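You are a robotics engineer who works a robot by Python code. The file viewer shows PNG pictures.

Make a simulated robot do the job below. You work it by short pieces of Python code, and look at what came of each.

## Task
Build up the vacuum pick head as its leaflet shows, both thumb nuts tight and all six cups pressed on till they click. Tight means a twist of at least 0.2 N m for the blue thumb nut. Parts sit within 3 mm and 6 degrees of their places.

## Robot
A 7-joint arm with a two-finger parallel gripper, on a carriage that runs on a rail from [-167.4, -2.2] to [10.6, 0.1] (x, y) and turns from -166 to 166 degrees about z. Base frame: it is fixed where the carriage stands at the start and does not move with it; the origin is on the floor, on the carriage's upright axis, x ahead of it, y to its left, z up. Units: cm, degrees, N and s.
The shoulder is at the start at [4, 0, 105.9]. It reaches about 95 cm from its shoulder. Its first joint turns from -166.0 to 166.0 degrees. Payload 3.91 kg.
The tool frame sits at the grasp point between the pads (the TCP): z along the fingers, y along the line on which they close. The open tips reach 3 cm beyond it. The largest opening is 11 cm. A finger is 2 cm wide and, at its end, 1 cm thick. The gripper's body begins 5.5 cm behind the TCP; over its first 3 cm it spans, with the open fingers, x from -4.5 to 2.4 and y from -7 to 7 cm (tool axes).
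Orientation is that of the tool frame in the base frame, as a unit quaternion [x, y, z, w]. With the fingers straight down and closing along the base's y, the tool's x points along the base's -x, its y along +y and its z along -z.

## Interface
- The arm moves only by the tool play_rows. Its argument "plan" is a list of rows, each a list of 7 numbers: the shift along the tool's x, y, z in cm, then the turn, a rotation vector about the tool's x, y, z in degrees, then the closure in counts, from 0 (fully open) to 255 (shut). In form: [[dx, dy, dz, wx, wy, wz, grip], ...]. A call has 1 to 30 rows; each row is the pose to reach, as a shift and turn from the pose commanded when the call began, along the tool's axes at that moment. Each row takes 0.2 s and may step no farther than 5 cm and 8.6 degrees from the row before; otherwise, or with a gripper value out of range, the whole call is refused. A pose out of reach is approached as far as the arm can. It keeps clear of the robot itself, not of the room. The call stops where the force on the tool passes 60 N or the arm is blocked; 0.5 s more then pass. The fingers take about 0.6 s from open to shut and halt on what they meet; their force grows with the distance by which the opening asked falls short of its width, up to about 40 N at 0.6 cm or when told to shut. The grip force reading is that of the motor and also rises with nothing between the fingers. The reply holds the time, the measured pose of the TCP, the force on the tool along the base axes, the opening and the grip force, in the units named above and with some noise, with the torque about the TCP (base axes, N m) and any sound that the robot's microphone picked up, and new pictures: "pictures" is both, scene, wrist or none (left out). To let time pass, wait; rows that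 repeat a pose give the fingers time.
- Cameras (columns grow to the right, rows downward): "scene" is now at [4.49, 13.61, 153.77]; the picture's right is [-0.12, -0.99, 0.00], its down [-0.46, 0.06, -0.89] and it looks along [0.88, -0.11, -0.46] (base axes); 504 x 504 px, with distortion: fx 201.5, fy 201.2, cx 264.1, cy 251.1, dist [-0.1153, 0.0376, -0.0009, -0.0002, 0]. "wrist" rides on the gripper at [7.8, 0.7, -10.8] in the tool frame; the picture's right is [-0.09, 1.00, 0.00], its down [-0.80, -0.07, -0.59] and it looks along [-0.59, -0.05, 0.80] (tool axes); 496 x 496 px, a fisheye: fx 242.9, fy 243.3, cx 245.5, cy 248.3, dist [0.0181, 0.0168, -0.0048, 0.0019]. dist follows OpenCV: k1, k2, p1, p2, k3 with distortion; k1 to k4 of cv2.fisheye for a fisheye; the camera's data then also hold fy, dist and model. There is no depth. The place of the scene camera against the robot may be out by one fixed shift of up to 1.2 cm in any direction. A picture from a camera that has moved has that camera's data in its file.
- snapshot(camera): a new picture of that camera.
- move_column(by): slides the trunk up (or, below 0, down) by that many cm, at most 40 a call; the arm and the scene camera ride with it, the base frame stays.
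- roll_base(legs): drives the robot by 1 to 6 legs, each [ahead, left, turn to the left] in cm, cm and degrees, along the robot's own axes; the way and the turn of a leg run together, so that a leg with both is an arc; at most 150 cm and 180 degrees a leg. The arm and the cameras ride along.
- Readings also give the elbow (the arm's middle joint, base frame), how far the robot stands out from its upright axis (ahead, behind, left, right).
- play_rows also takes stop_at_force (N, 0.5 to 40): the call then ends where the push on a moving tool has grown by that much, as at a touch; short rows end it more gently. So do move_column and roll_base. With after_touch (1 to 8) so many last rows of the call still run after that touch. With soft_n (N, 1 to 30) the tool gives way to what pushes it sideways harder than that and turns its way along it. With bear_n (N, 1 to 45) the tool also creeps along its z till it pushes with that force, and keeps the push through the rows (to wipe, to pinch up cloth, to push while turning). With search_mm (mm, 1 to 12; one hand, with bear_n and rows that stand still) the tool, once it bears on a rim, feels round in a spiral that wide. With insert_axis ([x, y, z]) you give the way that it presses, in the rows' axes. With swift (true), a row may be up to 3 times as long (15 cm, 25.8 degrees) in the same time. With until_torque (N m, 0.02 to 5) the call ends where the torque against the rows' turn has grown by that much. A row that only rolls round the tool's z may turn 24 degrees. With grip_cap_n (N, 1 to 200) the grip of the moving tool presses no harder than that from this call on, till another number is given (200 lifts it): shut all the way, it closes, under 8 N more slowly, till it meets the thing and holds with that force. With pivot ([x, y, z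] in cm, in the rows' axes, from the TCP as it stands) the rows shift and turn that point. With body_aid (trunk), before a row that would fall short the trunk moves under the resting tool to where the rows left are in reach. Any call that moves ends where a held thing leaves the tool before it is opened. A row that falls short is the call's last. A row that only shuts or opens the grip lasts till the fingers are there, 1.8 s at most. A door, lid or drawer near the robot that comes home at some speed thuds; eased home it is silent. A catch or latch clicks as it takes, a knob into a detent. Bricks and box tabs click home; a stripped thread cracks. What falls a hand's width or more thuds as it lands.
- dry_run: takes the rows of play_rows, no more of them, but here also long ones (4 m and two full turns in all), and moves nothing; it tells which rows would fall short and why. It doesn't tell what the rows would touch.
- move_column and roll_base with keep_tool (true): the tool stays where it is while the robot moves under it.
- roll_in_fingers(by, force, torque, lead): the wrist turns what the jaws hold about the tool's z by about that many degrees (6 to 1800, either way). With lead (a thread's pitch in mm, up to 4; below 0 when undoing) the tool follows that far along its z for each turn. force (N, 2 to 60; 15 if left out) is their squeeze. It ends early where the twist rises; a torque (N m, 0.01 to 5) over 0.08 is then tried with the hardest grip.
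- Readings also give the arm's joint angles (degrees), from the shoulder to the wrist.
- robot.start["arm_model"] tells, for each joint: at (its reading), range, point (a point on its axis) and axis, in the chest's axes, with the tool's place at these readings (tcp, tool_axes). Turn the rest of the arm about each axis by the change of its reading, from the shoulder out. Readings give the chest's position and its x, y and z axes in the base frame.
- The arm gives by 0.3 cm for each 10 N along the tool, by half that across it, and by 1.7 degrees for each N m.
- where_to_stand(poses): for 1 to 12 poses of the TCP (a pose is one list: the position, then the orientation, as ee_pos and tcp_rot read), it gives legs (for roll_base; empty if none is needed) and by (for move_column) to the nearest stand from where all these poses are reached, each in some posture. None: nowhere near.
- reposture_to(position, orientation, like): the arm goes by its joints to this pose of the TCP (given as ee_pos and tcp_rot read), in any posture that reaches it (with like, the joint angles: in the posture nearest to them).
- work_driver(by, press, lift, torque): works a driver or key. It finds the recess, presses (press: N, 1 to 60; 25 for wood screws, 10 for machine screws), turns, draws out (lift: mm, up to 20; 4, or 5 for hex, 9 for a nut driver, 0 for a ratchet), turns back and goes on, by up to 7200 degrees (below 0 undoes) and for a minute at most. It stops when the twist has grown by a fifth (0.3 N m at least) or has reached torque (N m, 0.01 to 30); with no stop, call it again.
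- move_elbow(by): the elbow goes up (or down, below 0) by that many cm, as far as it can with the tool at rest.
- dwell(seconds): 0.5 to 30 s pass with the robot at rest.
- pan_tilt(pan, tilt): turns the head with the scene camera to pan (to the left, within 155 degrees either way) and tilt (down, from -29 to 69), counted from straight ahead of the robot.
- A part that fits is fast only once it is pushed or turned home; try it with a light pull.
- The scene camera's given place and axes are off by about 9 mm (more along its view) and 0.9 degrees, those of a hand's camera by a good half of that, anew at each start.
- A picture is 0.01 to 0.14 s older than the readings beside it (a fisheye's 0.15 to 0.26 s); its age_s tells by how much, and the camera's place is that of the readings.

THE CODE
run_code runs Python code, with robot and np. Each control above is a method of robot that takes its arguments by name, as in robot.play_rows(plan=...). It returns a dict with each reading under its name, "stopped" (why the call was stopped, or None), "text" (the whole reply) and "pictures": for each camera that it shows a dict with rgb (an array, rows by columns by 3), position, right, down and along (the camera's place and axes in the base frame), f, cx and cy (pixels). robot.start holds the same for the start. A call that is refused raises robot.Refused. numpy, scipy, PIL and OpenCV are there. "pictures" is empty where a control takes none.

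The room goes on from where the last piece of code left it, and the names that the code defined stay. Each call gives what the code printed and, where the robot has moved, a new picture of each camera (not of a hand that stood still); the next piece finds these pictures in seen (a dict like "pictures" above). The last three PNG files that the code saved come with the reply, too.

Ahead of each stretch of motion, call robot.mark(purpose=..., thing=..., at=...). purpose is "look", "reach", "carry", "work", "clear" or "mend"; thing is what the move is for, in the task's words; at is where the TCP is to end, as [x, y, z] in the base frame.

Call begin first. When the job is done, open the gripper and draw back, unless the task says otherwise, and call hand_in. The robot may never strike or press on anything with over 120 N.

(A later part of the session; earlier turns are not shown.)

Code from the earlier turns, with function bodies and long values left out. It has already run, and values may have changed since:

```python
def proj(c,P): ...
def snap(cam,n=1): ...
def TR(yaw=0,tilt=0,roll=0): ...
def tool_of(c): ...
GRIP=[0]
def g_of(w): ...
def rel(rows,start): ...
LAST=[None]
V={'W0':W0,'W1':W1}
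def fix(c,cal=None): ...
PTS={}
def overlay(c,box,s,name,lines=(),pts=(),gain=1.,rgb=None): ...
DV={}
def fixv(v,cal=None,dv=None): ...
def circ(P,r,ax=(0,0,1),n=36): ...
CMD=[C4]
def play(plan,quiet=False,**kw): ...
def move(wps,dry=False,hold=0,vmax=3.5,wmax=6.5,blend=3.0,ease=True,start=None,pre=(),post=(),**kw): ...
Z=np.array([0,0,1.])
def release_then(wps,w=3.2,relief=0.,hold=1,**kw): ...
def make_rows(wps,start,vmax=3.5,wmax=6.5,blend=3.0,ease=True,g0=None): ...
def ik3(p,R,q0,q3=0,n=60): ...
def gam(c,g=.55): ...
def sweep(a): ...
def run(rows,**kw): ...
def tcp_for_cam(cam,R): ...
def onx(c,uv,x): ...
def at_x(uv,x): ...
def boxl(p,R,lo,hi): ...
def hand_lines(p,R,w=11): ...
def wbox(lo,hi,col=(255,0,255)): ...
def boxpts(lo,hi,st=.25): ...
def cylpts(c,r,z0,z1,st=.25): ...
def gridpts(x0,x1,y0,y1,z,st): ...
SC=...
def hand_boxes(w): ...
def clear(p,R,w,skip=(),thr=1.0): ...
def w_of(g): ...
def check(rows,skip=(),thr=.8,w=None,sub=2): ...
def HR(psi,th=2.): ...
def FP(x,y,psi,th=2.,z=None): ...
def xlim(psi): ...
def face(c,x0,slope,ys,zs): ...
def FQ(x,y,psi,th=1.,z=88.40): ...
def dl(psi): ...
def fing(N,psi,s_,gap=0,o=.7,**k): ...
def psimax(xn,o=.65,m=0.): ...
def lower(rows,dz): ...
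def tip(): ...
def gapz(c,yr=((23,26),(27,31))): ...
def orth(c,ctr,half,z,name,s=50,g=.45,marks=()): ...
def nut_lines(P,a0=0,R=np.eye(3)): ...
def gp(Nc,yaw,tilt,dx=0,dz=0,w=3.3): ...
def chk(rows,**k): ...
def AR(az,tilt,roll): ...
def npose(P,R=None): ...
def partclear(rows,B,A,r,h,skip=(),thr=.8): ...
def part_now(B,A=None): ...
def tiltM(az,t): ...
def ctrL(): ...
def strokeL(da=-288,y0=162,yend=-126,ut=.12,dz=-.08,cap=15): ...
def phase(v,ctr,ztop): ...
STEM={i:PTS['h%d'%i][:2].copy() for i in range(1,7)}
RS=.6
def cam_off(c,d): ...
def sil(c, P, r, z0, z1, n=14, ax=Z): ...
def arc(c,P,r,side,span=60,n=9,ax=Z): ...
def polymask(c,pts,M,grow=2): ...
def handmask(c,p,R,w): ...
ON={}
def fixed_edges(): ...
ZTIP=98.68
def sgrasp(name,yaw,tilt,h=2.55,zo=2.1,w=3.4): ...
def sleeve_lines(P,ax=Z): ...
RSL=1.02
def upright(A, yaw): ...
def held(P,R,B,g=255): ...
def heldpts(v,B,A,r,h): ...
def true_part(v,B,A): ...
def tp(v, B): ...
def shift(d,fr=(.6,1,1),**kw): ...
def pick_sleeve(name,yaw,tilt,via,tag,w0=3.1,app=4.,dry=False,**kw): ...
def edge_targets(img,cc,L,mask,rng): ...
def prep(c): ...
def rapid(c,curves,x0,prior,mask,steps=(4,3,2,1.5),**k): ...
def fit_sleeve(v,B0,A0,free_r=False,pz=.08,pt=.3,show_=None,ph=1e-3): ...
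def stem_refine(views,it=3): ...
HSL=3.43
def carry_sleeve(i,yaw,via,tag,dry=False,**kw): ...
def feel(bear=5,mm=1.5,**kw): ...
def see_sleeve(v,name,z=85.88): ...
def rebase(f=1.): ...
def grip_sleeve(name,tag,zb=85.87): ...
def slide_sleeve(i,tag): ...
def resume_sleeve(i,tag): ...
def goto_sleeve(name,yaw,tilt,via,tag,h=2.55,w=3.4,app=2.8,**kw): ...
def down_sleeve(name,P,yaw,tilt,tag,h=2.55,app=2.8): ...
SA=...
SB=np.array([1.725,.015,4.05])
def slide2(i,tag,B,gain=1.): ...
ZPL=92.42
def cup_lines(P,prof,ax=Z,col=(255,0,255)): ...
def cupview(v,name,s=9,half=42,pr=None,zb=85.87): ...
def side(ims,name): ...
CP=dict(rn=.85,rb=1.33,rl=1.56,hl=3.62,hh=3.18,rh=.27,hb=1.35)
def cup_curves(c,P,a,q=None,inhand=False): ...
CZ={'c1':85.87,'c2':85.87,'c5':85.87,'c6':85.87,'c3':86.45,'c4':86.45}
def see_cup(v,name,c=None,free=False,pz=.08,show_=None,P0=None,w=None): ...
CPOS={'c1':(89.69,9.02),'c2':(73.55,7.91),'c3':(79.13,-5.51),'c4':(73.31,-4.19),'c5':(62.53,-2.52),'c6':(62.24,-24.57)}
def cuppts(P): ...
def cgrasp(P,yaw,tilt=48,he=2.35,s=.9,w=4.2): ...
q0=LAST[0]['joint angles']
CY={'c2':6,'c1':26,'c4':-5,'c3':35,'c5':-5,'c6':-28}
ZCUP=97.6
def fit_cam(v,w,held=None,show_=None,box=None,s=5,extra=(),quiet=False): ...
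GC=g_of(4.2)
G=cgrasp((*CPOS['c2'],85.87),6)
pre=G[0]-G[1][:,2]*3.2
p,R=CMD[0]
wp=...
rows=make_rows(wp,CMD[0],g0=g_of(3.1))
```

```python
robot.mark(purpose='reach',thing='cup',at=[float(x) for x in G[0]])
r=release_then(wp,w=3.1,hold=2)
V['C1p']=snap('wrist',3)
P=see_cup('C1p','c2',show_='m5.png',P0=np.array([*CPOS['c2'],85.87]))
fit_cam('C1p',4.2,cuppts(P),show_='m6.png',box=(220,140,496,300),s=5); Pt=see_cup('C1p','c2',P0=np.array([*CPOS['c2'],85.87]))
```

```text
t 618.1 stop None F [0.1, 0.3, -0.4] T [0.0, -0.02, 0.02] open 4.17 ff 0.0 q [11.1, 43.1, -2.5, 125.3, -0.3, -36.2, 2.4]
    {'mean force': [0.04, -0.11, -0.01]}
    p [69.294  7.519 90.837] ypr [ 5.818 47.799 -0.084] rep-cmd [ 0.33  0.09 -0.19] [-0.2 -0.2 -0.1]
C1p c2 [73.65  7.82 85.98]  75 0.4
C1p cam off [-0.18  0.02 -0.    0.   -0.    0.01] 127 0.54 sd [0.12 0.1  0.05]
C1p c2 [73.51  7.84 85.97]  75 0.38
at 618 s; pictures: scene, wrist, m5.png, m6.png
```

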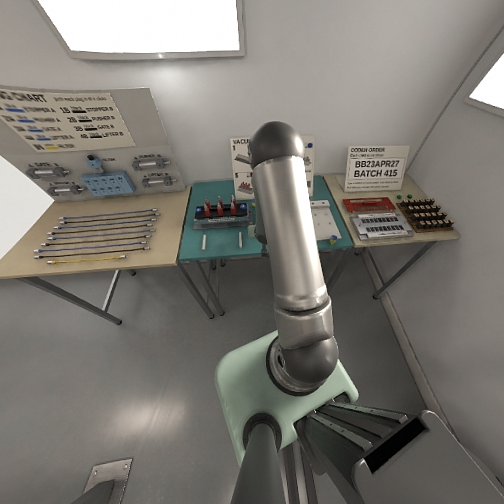

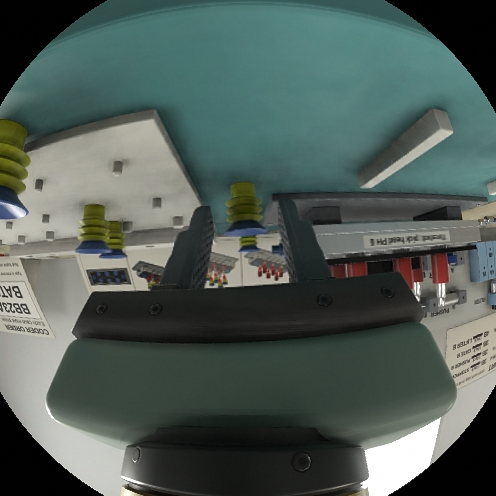

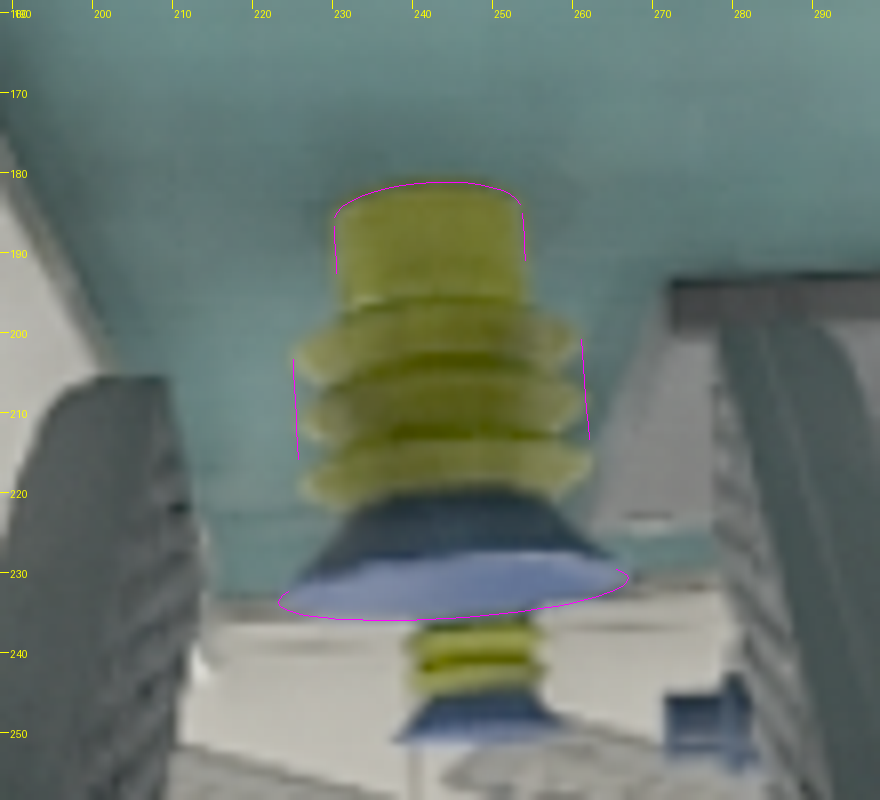

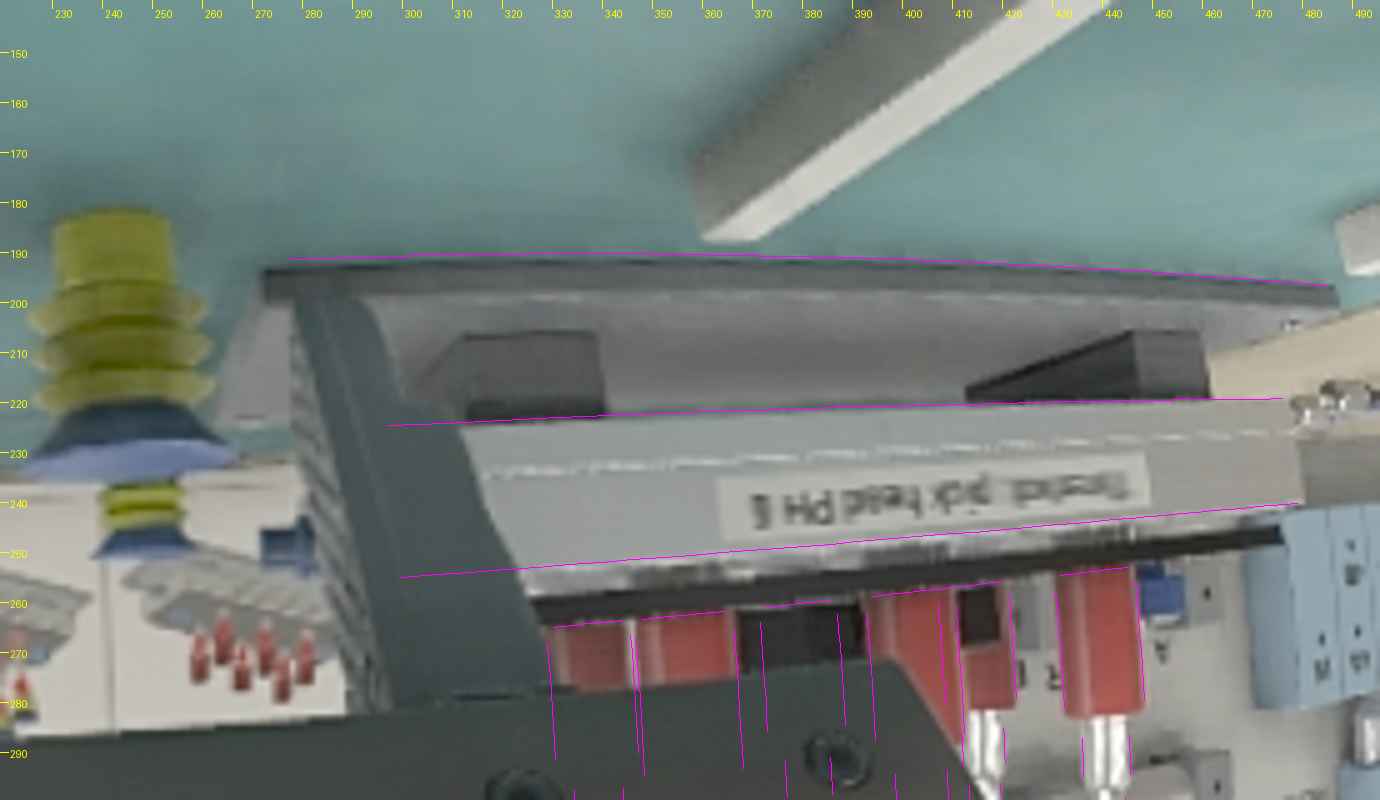

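```python
def fit_cup(v,B0,A0,pz=.3,pr=.3,pt=1.5,show_=None,free=False):
    c=fix(V[v],None); p,R=tool_of(V[v]); P0=p+R@B0; a0=R@A0
    M=np.zeros((496,496),bool); e1=np.cross(R[:,1],a0); e1/=np.linalg.norm(e1); e2=np.cross(a0,e1); ks=['rn','rl','hl']
    def geo(x):
        a=a0+np.radians(x[3])*e1+np.radians(x[4])*e2; a/=np.linalg.norm(a); return P0+a0*1.8-a*1.8+x[0]*e1+x[1]*e2+x[2]*a0,a
    def curves(x):
        P,a=geo(x); q=dict(CP); q.update({k:CP[k]+x[5+j] for j,k in enumerate(ks)})
        L=[(arc(c,P+a*q['hl'],q['rl'],-1,62,20,a),1,None),(arc(c,P+a*(q['hl']-.03),q['rl'],1,55,20,a),1,None),(arc(c,P,q['rn'],1,80,18,a),1,None)]
        L+=[(l,1,None) for l in sil(c,P,q['rn'],.1,.75,8,a)]
        return c,L
    x,inf=rapid(c,curves,np.zeros(8),np.r_[pr,.4,pz,pt,pt,[.1 if free else .004]*3],M)
    P,a=geo(x); print(v,'cup',np.round(x,3),inf['n'],inf['med'],'sd',np.round(inf['sd'][:5],2),'bottom',np.round(P,2))
    if show_: overlay(c,(200,165,290,260),9,show_,[(l[0],(255,0,255)) for l in curves(x)[1]],rgb=gam(c,.6))
    return R.T@(P-p),R.T@a,x
def down_cup(name,P,yaw,tag,app=3.2):
    rebase(1.); G=cgrasp(P,yaw,he=2.45,s=1.0)
    r=run([(G[0]-G[1][:,2]*a,G[1],G[2]) for a in(app*.72,app*.4,app*.14,0)])
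    r=play([[0,0,0,0,0,0,255]]*2,grip_cap_n=200,pictures='wrist')
    V[tag]=snap('wrist',3); p,R=tool_of(V[tag]); SC.pop(name,None)
    return fit_cup(tag,R.T@(P-p),R.T@Z,pr=.15,pz=.15,pt=.7,show_='m5.png')
robot.play_rows  # grip is closed with a cap first, so that it meets the cup gently
def down_cup(name,P,yaw,tag,app=3.2):
    rebase(1.); G=cgrasp(P,yaw,he=2.45,s=1.0)
    r=run([(G[0]-G[1][:,2]*a,G[1],G[2]) for a in(app*.72,app*.4,app*.14,0)])
    r=play([[0,0,0,0,0,0,255]]*2,grip_cap_n=35,pictures='wrist')
    V[tag]=snap('wrist',3); p,R=tool_of(V[tag]); SC.pop(name,None)
    return fit_cup(tag,R.T@(P-p),R.T@Z,pr=.15,pz=.15,pt=.7,show_='m5.png')
CB,CA,x=down_cup('c2',P,6,'C1g'); print(CB,CA)
```

```text
t 619.3 stop None F [-0.8, 0.0, -0.5] T [-0.04, 0.0, 0.04] open 4.17 ff 0.0 q [11.4, 46.9, -2.5, 120.7, -0.6, -35.9, 2.5]
    p [71.498  7.545 89.13 ] ypr [ 5.79  48.335 -0.027] rep-cmd [-0.01 -0.05  0.11] [-0.2  0.3 -0. ]
t 620.5 stop None F [0.4, 0.0, 0.5] T [0.03, 0.0, 0.0] open 2.42 ff 31.8 q [11.7, 46.9, -2.3, 120.7, -1.2, -36.0, 2.5]
    {'mean force': [0.32, 0.02, -0.25]}
    p [71.482  7.586 89.305] ypr [ 6.239 48.313 -0.04 ] rep-cmd [-0.02 -0.01  0.28] [ 0.2  0.3 -0. ]
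C1g cup [ 0.01   0.006  0.174  0.076  0.067 -0.    -0.     0.   ] 74 0.36 sd [0.1  0.03 0.02 0.47 0.57] bottom [73.66  7.82 86.15]
[0.9   0.003 3.729] [-0.748  0.001 -0.664]
at 621 s; pictures: scene, wrist, m5.png
```

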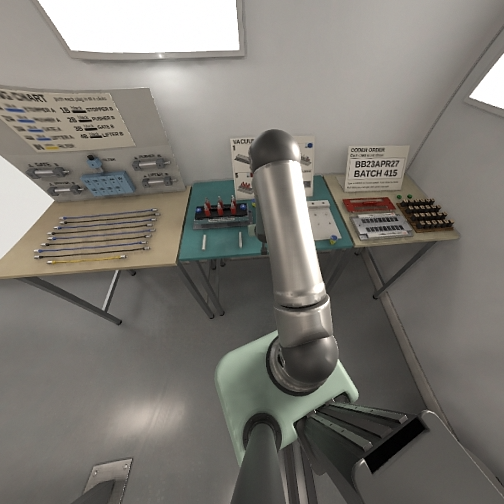

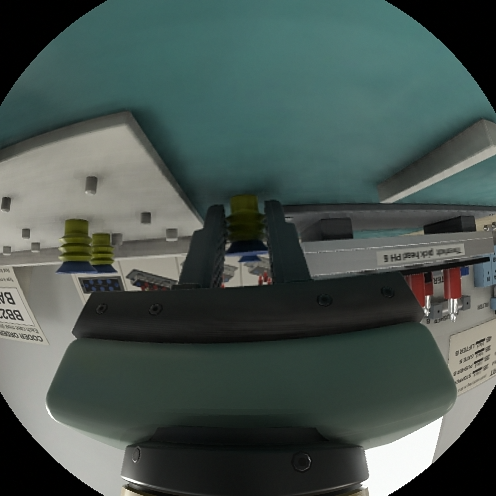

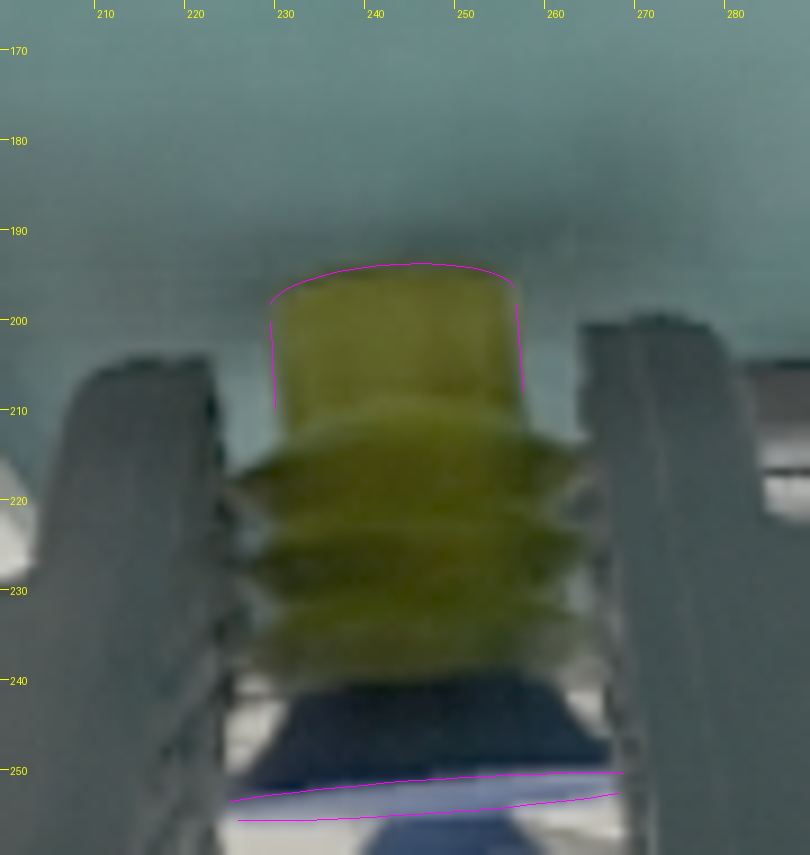

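```python
def azim(P): return float(np.degrees(np.arctan2(P[1]-1.5,P[0]-14.7)))
def carry_cup(i,via,tag,dry=False,zh=99.3,**kw):
    s=STEM[i]; Rp=upright(CA,azim(s))
    wp=[held(P,Rp if Rv is None else Rv,CB) for P,Rv in via]+[held((s[0],s[1],zh),Rp,CB)]
    rows=make_rows(wp,CMD[0],**kw); check(rows,w=2.5,thr=1.2); partclear(rows,CB,CA,1.5,3.62,thr=1.0); print(len(rows))
    t=robot.dry_run(plan=rel(rows+[held((s[0],s[1],97.3),Rp,CB)],CMD[0]))['text']; print(t)
    if dry or 'every row' not in t: return
    robot.mark(purpose='carry',thing='cup onto a stem tip',at=[float(x) for x in held((s[0],s[1],97.6),Rp,CB)[0]])
    r=move(wp,hold=2,pictures='wrist',**kw)
    return look_cup(i,tag)
def look_cup(i,tag,box=(130,110,400,290),pr=.05):
    V[tag]=snap('wrist',3); B2,A2,x=fit_cup(tag,CB,CA,pr=pr,pz=.15,pt=1.)
    fit_cam(tag,2.45,heldpts(tag,B2,A2,1.5,3.62)); P,a=true_part(tag,B2,A2); print('true',P,a,'stem',STEM[i],'off',np.round(P[:2]-STEM[i],2))
    c=fixv(tag); s=STEM[i]
    L=[(circ(P,CP['rn'],tuple(a)),(0,255,0)),(circ(P,.45,tuple(a)),(0,255,0)),(circ(P+a*CP['hl'],CP['rl'],tuple(a)),(0,255,0))]
    for j in STEM:
        q=STEM[j]; L+=[(l,(255,0,255)) for l in sil(c,q,RS,96,97.6)+sil(c,q,RSL,92.5,95.85)]+[(circ((*q,ZTIP),.33),(255,0,255))]
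    overlay(c,box,5,'m5.png',L,rgb=gam(c,.6)); return P,B2,A2
b0=CMD[0][0]+CMD[0][1]@CB
via=[(b0+[-.3,0,6],CMD[0][1]),((74,17,100.4),upright(CA,14)),((82.3,30.4,100.3),None)]
carry_cup(6,via,'C1h',dry=True,vmax=4)
```

```text
all clear
part: {'s6': (0.67, 12)}
13
every row is in reach
at 621 s; pictures: scene, wrist
```

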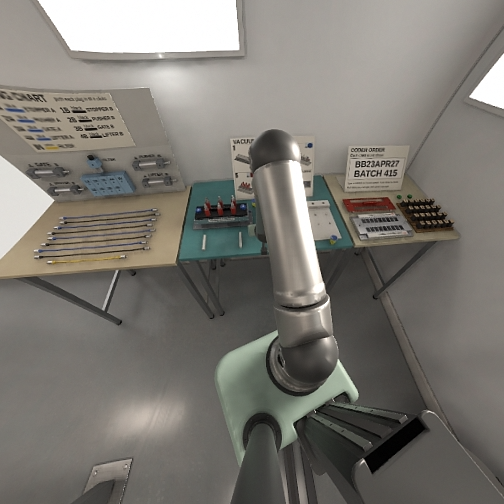

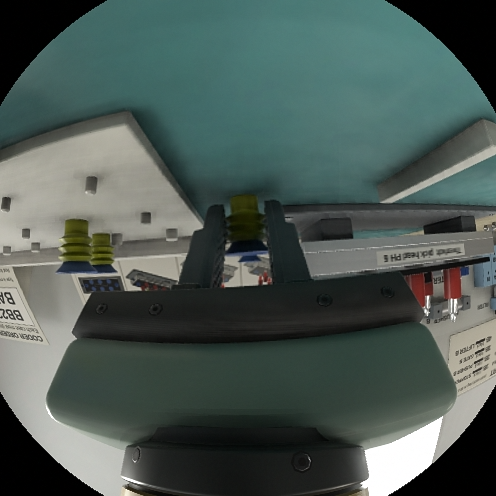

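```python
P,B2,A2=carry_cup(6,via,'C1h',vmax=4)
fit_cup('C1h',CB,CA,pr=.5,pz=.3,pt=1.,show_='m6.png');
```

```text
all clear
part: {'s6': (0.67, 12)}
13
every row is in reach
t 623.6 stop None F [0.1, -0.6, 0.8] T [0.03, -0.01, 0.01] open 2.42 ff 31.8 q [-4.1, 43.2, -0.6, 91.7, 2.0, -3.5, -1.6]
    {'mean force': [-0.15, -0.31, -0.12]}
    p [ 81.184  30.375 102.773] ypr [23.504 48.554 -0.274] rep-cmd [-0.02  0.18  0.32] [ 0.2  0.2 -0.3]
C1h cup [ 0.007  0.002 -0.027  0.631 -0.318  0.    -0.    -0.   ] 74 0.24 sd [0.05 0.02 0.02 0.63 0.69] bottom [83.19 31.24 99.6 ]
C1h cam off [-0.2  -0.05  0.15  0.01 -0.   -0.  ] 253 0.6 sd [0.02 0.02 0.03]
true [82.994 31.194 99.752] [0.008 0.002 1.   ] stem [83.214 31.068] off [-0.22  0.13]
C1h cup [ 0.138 -0.003 -0.065  1.397 -0.287  0.    -0.    -0.   ] 74 0.33 sd [0.11 0.03 0.03 0.79 0.73] bottom [83.29 31.28 99.57]
at 624 s; pictures: scene, wrist, m5.png, m6.png
```

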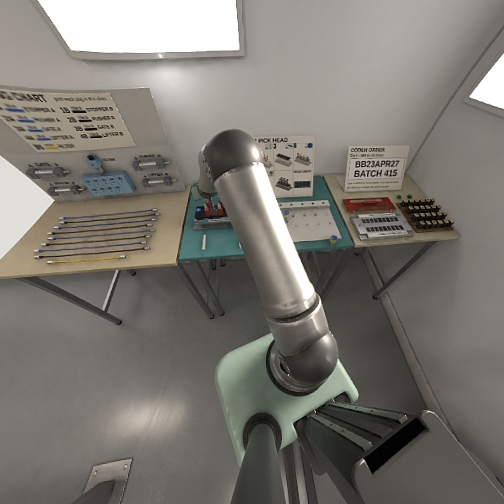

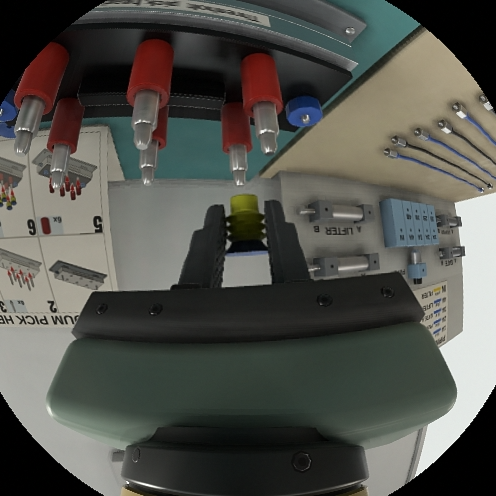

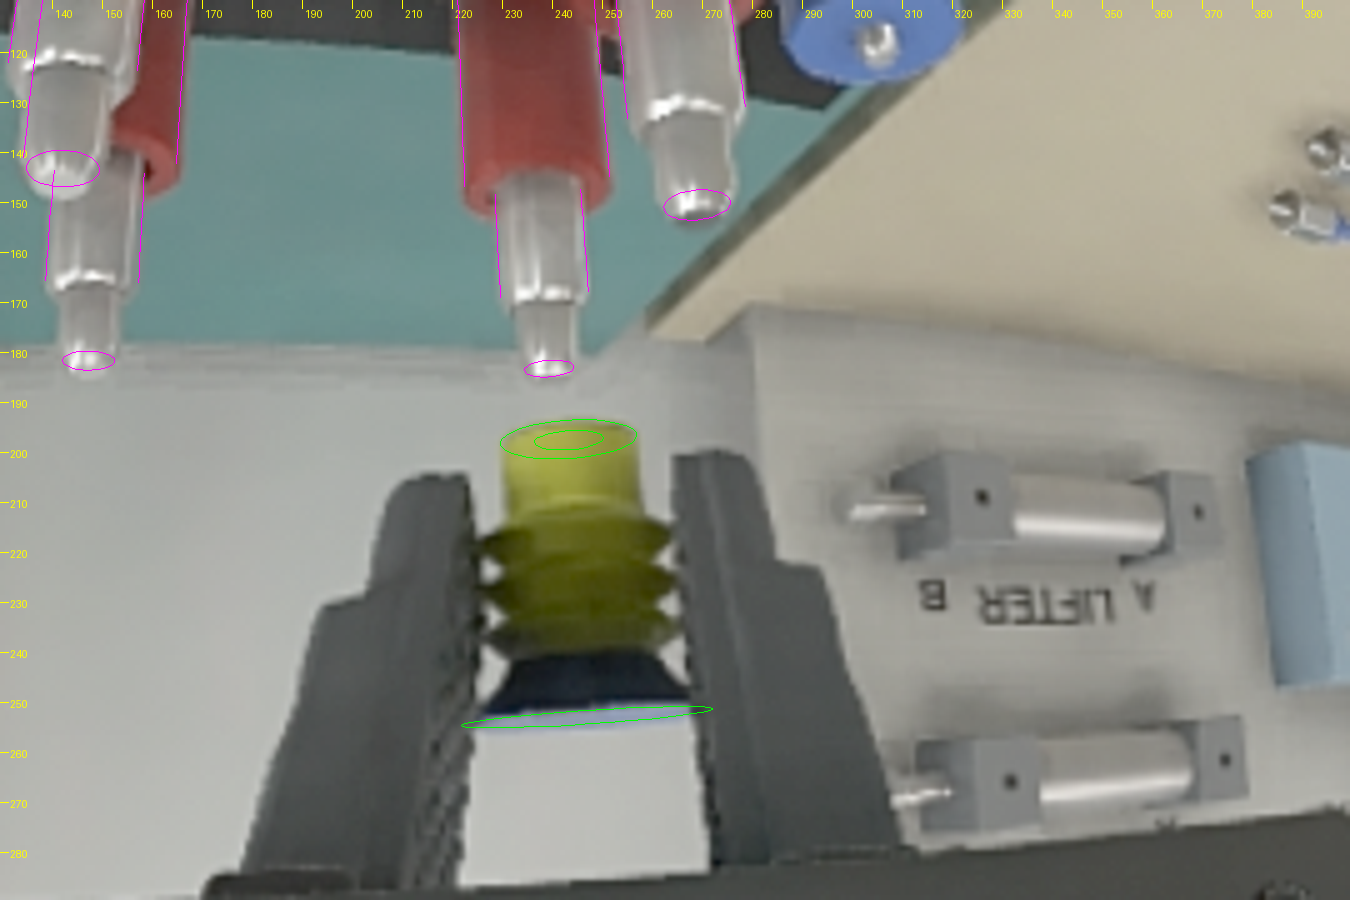

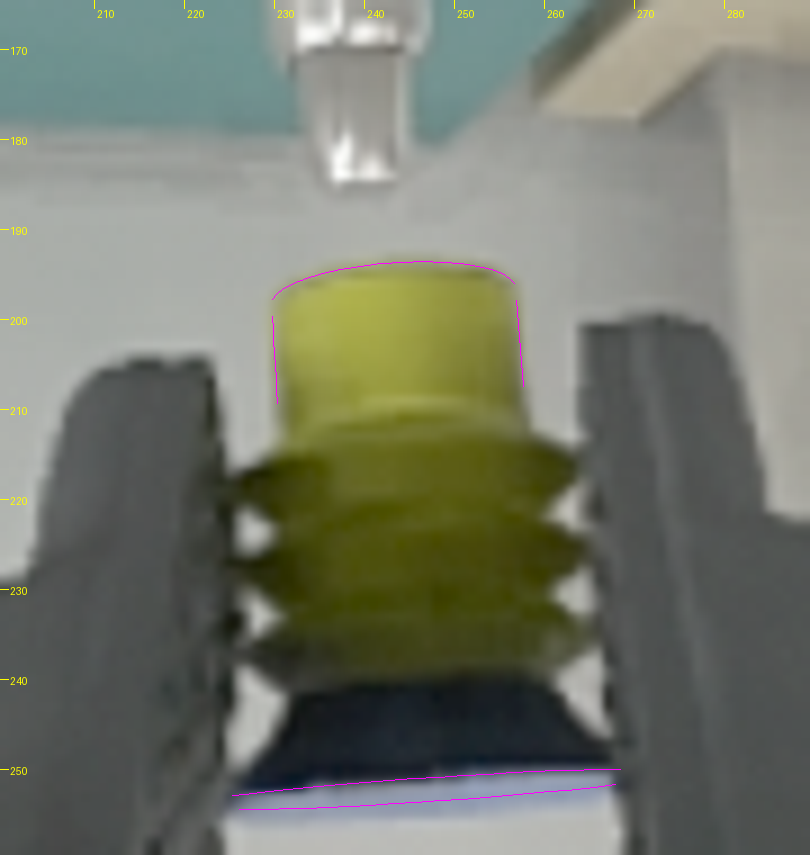

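```python
ZTIP=98.72
def lower_cup(i,tag,B,f=5):
    P,a=true_part(tag,B,CA); d=np.r_[STEM[i]-P[:2],0]; p0=CMD[0][0]+d; print('true',P,'corr',d)
    zs=[z for z in(99.6,99.25,98.95,98.75,98.55,98.35,98.15,97.95,97.75,97.55) if z<P[2]-.1]
    return run([(p0-Z*(P[2]-z),CMD[0][1],255) for z in zs],stop_at_force=f,pictures='wrist')
r=lower_cup(6,'C1h',CB)
def look_cup(i,tag,box=(170,130,330,270),s=7):
    V[tag]=snap('wrist',3); B2,A2,x=fit_cup(tag,CB,CA,pr=.02,pz=.15,pt=.15)
    fit_cam(tag,2.45,heldpts(tag,B2,A2,1.5,3.62)); P,a=true_part(tag,B2,A2); print('true',P,a,'stem',STEM[i],'off',np.round(P[:2]-STEM[i],2))
    c=fixv(tag)
    L=[(circ(P,CP['rn'],tuple(a)),(0,255,0)),(circ(P,.45,tuple(a)),(0,255,0)),(circ(P+a*CP['hl'],CP['rl'],tuple(a)),(0,255,0))]
    for j in STEM:
        q=STEM[j]; L+=[(l,(255,0,255)) for l in sil(c,q,RS,96,97.65)+sil(c,q,RSL,92.5,95.85)]+[(circ((*q,ZTIP),.33),(255,0,255))]
    overlay(c,box,s,'m5.png',L,rgb=gam(c,.6)); return P,B2,A2
P,B2,A2=look_cup(6,'C1i')
```

```text
true [83.011 31.188 99.778] corr [ 0.203 -0.12   0.   ]
t 626.3 stop stopped in row 10: the force on the tool changed by as much as was asked; the commanded pose now lies on the row's line, as far along as the tool got F [0.5, 1.4, 0.0] T [-0.07, 0.06, 0.0] open 2.42 ff 31.9 q [-3.4, 45.2, 0.0, 91.5, 1.6, -5.5, -1.7]
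    {'heard': 'snap', 'stopped in row 10': "the force on the tool changed by as much as was asked; the commanded pose now lies on the row's line, as far along as the tool got"}
    p [ 81.351  30.227 100.883] ypr [23.482 48.774 -0.13 ] rep-cmd [-0.06  0.15  0.66] [ 0.2  0.4 -0.2]
C1i cup [ 0.     0.007  0.005 -0.008 -0.005  0.     0.    -0.   ] 74 0.23 sd [0.02 0.02 0.01 0.14 0.15] bottom [83.38 31.11 97.75]
C1i cam off [-0.16 -0.04  0.13  0.    0.01  0.01] 244 0.72 sd [0.02 0.02 0.02]
true [83.216 31.074 97.885] [-0.007 -0.001  1.   ] stem [83.214 31.068] off [0.   0.01]
at 626 s; pictures: scene, wrist, m5.png
```

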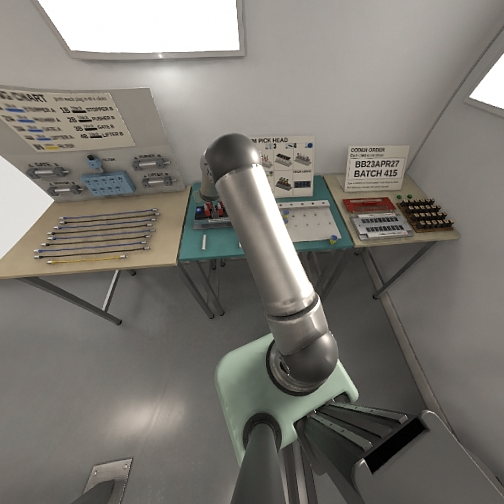

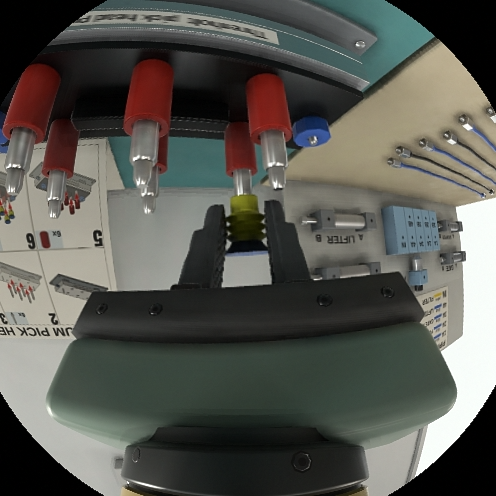

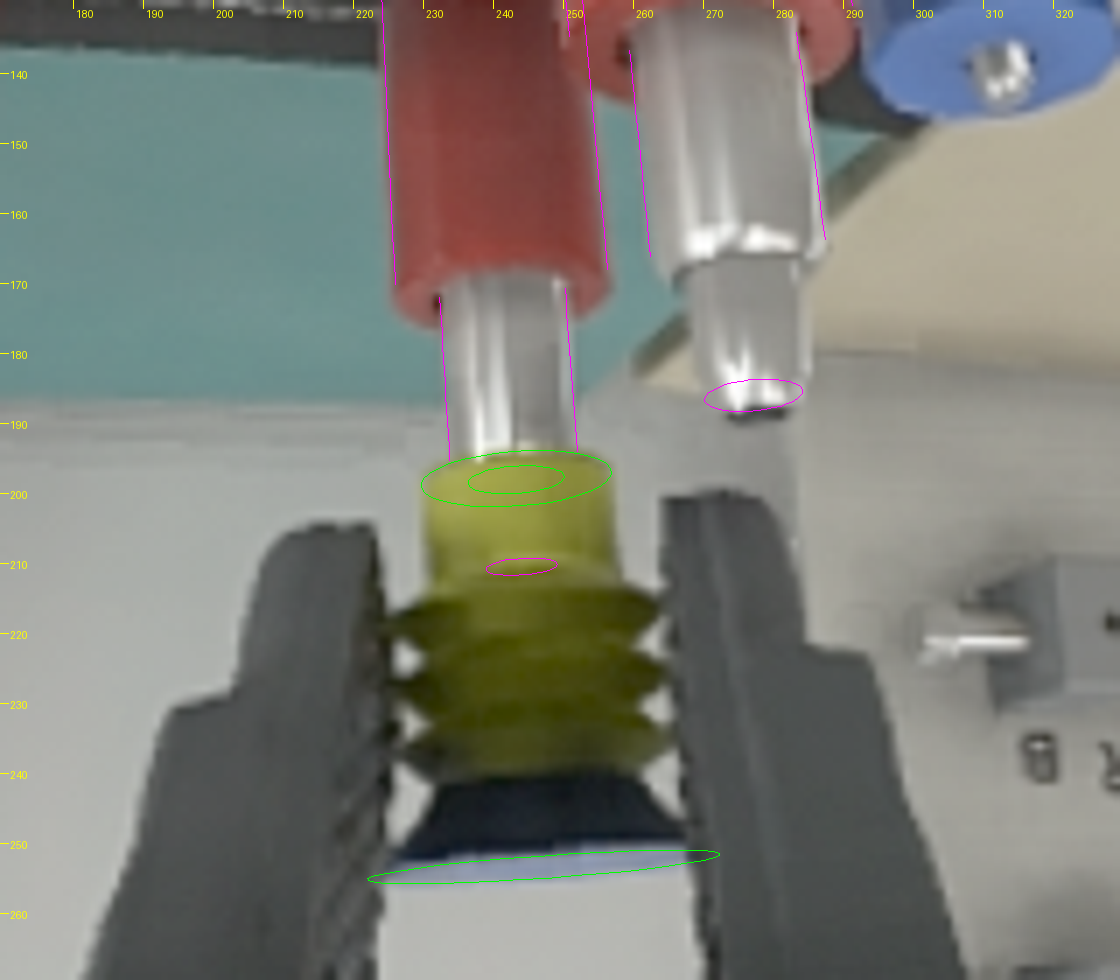

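```python
robot.mark(purpose='work',thing='cup: press home and try with a light pull',at=[float(x) for x in CMD[0][0]])
def vmove(hs,**kw):
    p0,R=CMD[0]; return run([(p0+Z*h,R,GRIP[0]) for h in hs],**kw)
r=vmove([-.1,-.2,-.28,-.28,-.28],pictures='wrist')
P,B2,A2=look_cup(6,'C1j')
```

```text
t 627.3 stop None F [0.3, 2.9, 4.2] T [-0.04, 0.07, 0.0] open 2.42 ff 31.6 q [-3.3, 45.3, 0.2, 91.5, 1.6, -5.5, -1.7]
    {'mean force': [0.32, 2.86, 4.22]}
    p [ 81.348  30.228 100.89 ] ypr [23.511 48.807 -0.11 ] rep-cmd [-0.    0.    0.29] [0. 0. 0.]
C1j cup [ 0.     0.009  0.005 -0.008 -0.004  0.     0.    -0.   ] 74 0.22 sd [0.02 0.02 0.01 0.14 0.15] bottom [83.38 31.12 97.76]
C1j cam off [-0.16 -0.04  0.13  0.    0.02  0.01] 239 0.7 sd [0.02 0.02 0.02]
true [83.214 31.079 97.888] [-0.007 -0.001  1.   ] stem [83.214 31.068] off [0.   0.01]
at 627 s; pictures: scene, wrist, m5.png
```

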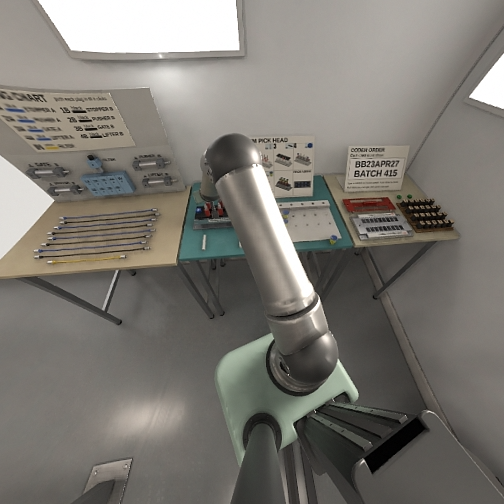

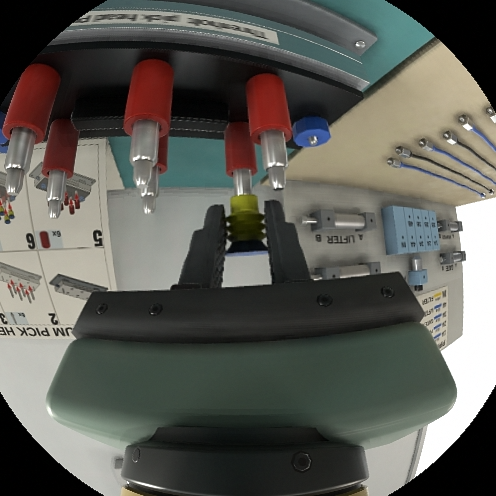

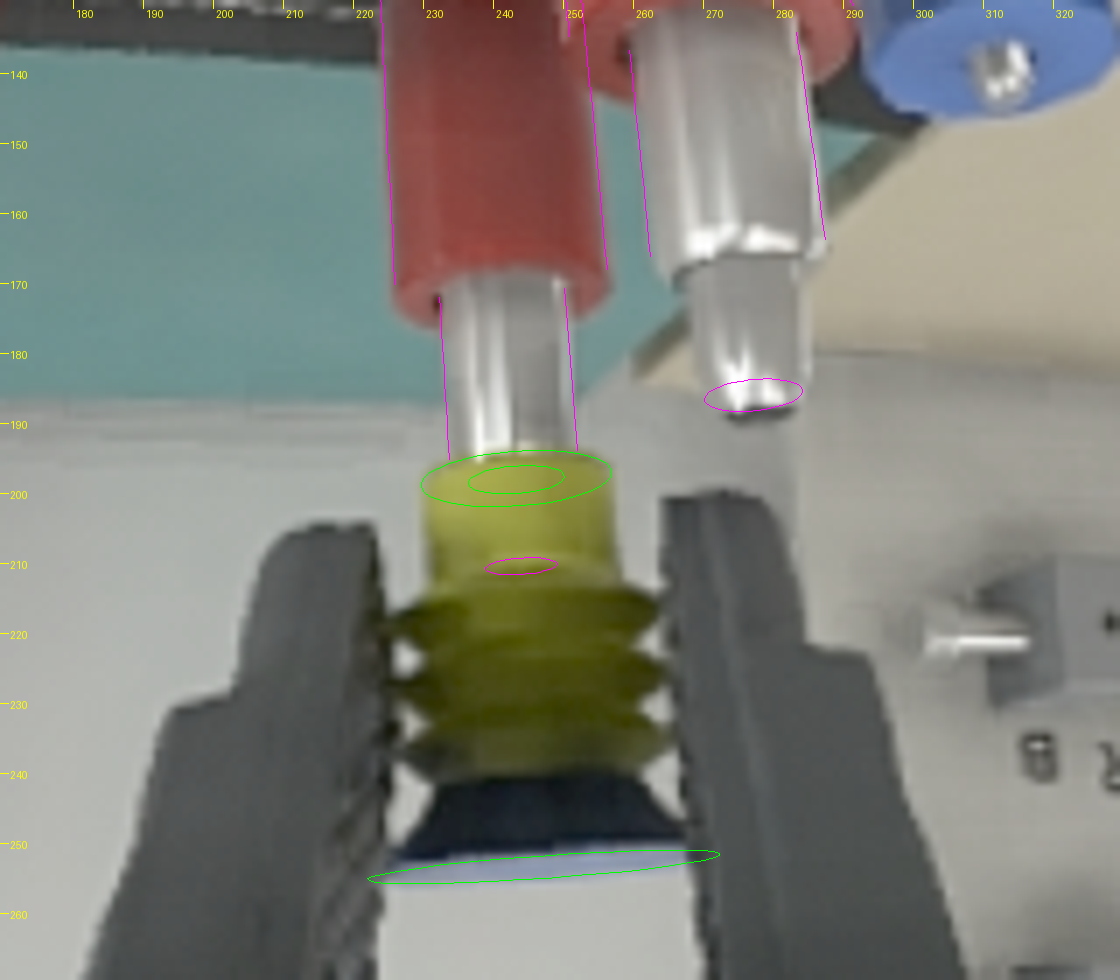

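```python
r=vmove([.2,.4,.55,.55,.55],pictures='wrist')
P,B2,A2=look_cup(6,'C1k')
```

```text
t 628.4 stop None F [2.7, 1.1, -3.9] T [0.0, 0.02, -0.06] open 2.42 ff 31.7 q [-3.4, 45.1, 0.1, 91.6, 1.6, -5.4, -1.7]
    {'mean force': [3.49, 2.28, -4.76]}
    p [ 81.357  30.232 100.891] ypr [23.482 48.682 -0.099] rep-cmd [ 0.01  0.   -0.26] [-0.  -0.1  0. ]
C1k cup [ 0.     0.01   0.006 -0.008 -0.005  0.     0.    -0.   ] 74 0.21 sd [0.02 0.02 0.01 0.14 0.15] bottom [83.38 31.12 97.76]
C1k cam off [-0.17 -0.04  0.13  0.01  0.01  0.  ] 244 0.69 sd [0.02 0.02 0.02]
true [83.209 31.076 97.883] [-0.005 -0.001  1.   ] stem [83.214 31.068] off [-0.01  0.01]
at 628 s; pictures: scene, wrist, m5.png
```

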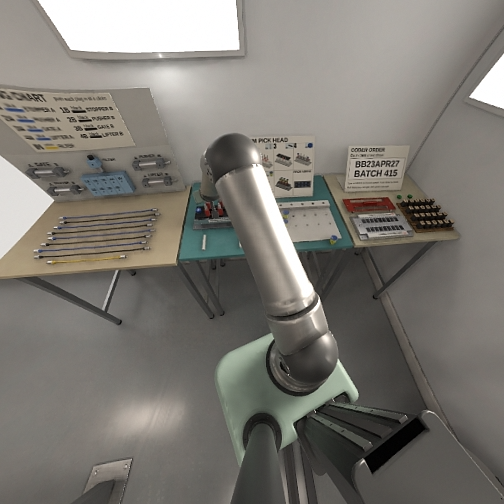

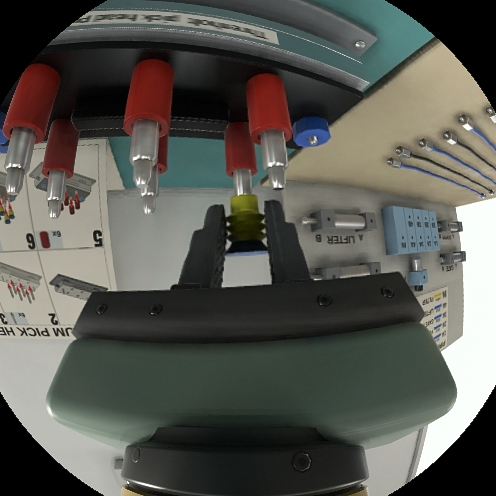

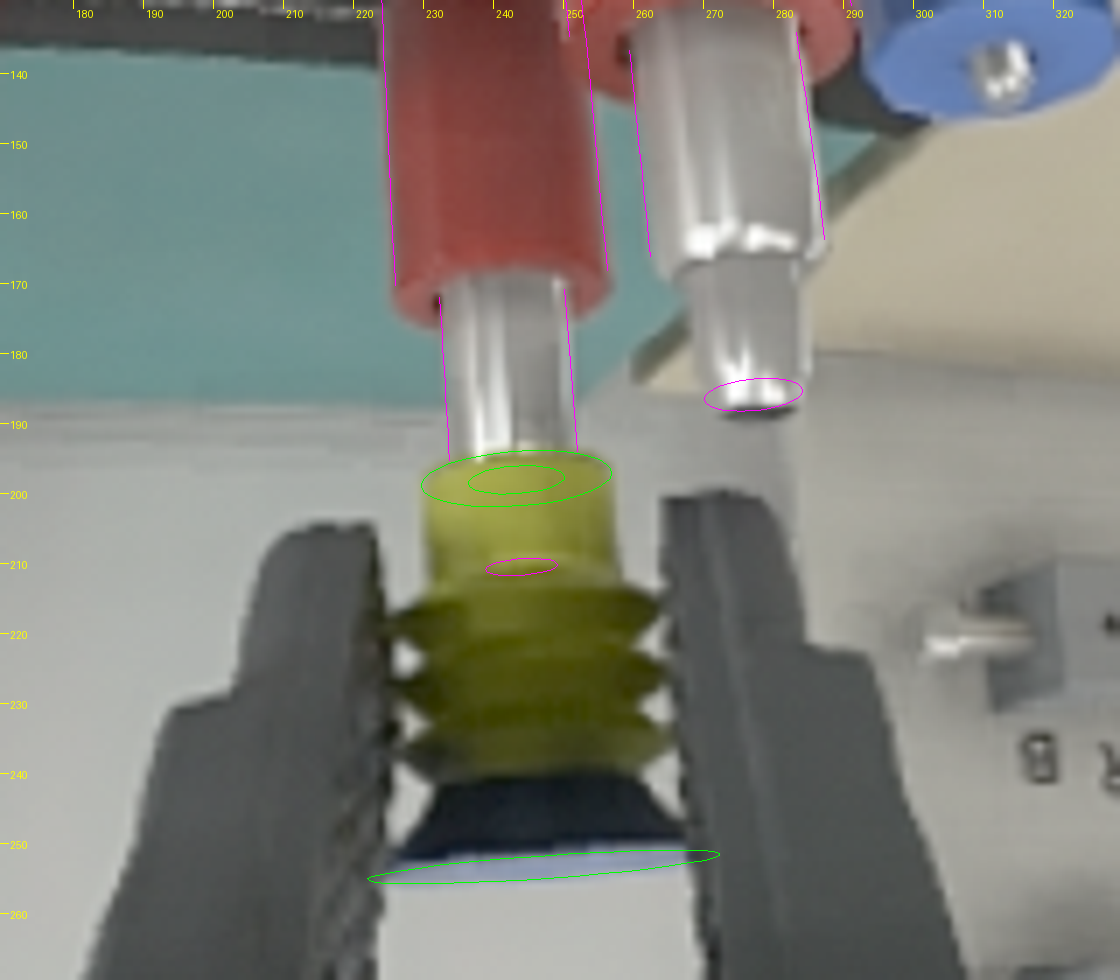

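```python
r=vmove([-.35,-.7,-1.0,-1.15,-1.15,-1.15],pictures='wrist')
P,B2,A2=look_cup(6,'C1l')
```

```text
t 629.7 stop None F [-0.3, 3.8, 13.1] T [0.0, -0.05, 0.01] open 2.42 ff 31.6 q [-3.0, 45.4, 0.5, 91.8, 1.4, -6.6, -1.8]
    {'mean force': [-0.51, 3.89, 13.67]}
    p [ 81.261  30.166 100.842] ypr [23.537 49.426 -0.011] rep-cmd [-0.09 -0.06  0.84] [0.1 0.7 0.1]
C1l cup [ 0.     0.006  0.01   0.032 -0.003  0.    -0.    -0.   ] 74 0.3 sd [0.02 0.02 0.01 0.15 0.15] bottom [83.32 31.07 97.74]
C1l cam off [-0.08  0.02  0.13  0.    0.01  0.01] 235 0.61 sd [0.02 0.02 0.02]
true [83.238 31.092 97.87 ] [-0.016 -0.006  1.   ] stem [83.214 31.068] off [0.02 0.02]
at 630 s; pictures: scene, wrist, m5.png
```

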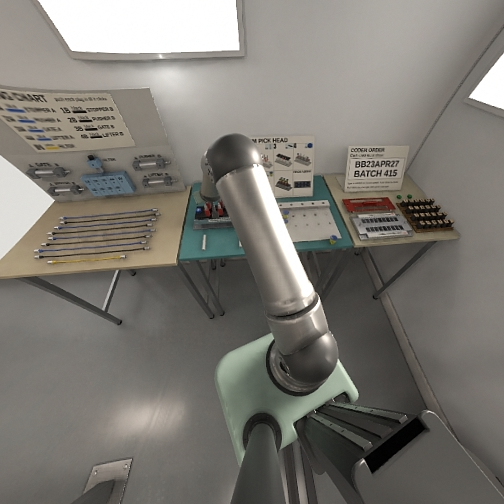

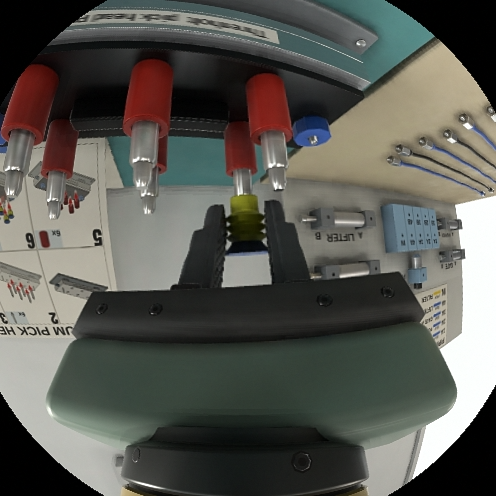

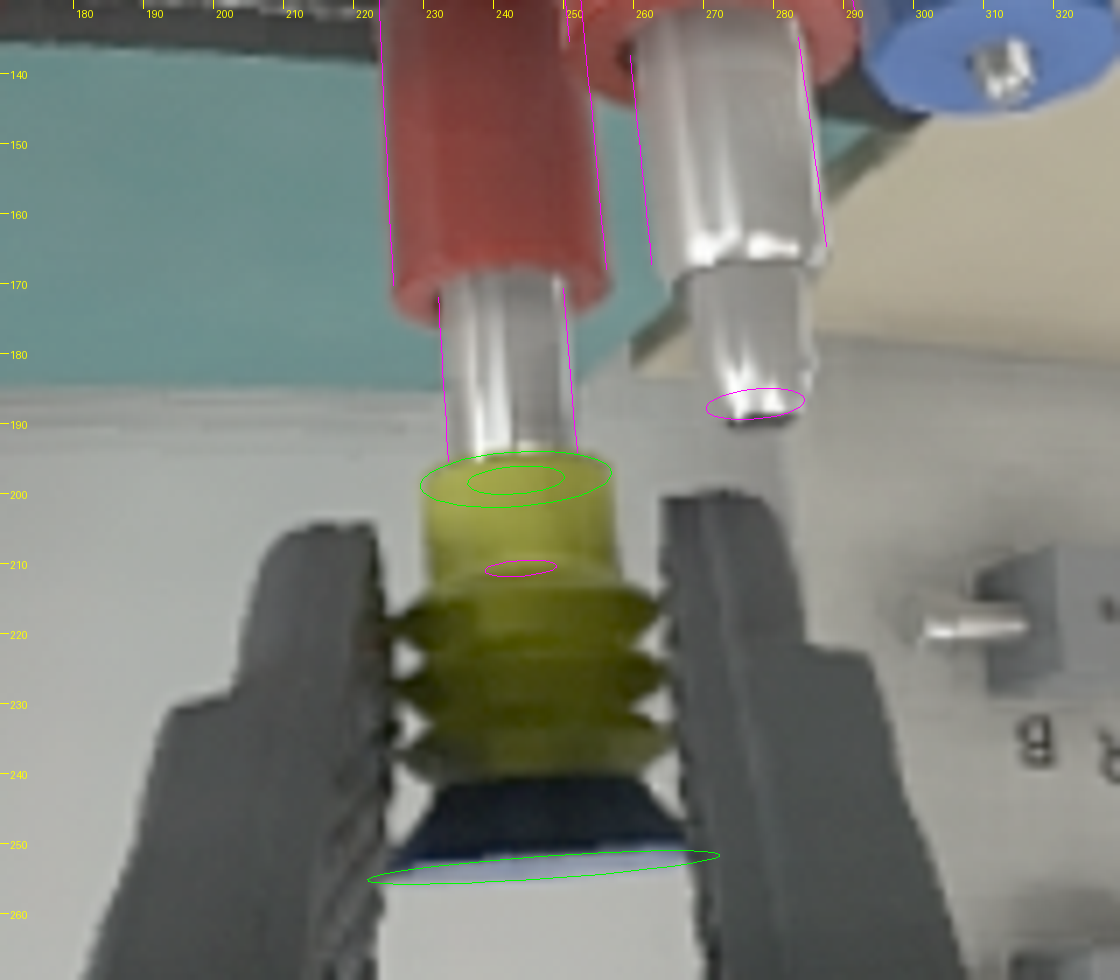

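```python
ZCUP=97.87; ON[6]=2; SC['cup6']=cuppts((*STEM[6],ZCUP))
def goto_cup(name,yaw,via,tag,relief=0.,dry=False,app=3.2,**kw):
    P0=np.array([*CPOS[name],CZ[name]]); G=cgrasp(P0+Z*.08,yaw,he=2.45,s=1.0); pre=G[0]-G[1][:,2]*app
    p,R=CMD[0]; p=p+Z*relief
    wp=[(p-R[:,2]*4.2,R,g_of(4.0))]+via+[(pre-G[1][:,2]*2.2,G[1],GC),(pre,G[1],GC)]
    rows=make_rows(wp,(p,R),g0=g_of(4.0),**kw); check(rows+[G],thr=1.2); t=robot.dry_run(plan=rel(rows+[G],CMD[0]))['text']; print(len(rows),t)
    if dry or 'every row' not in t: return None
    robot.mark(purpose='reach',thing='cup',at=[float(x) for x in G[0]])
    r=release_then(wp,w=4.0,relief=relief,hold=2,**kw)
    V[tag]=snap('wrist',3); return see_cup(tag,name,show_='m6.png',P0=P0,pz=.15)
via=[(np.array([72,20,104.5]),TR(16,48),GC),(np.array([62,4,98]),TR(2,48),GC)]
goto_cup('c5',-5,via,'C2p',relief=.85,dry=True,vmax=4)
```

```text
tip-/table 0.45@15  tip+/table 0.46@15  tip+/cup6 0.60@0  tip-/cup6 0.66@0  tip+/c5 0.71@15  tip-/c5 0.71@15  fin-/c5 0.91@15  fin+/c5 0.91@15  tip+/tray 1.13@15
15 would fall short: row 12 (row 12: joint 4 at its end (1 is at the shoulder); short by 1.2 cm and 1.0 degrees; another posture of the arm reaches the last pose; with body_aid the robot looks for a place from which the rows are in reach)
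at 630 s; pictures: scene, wrist
```

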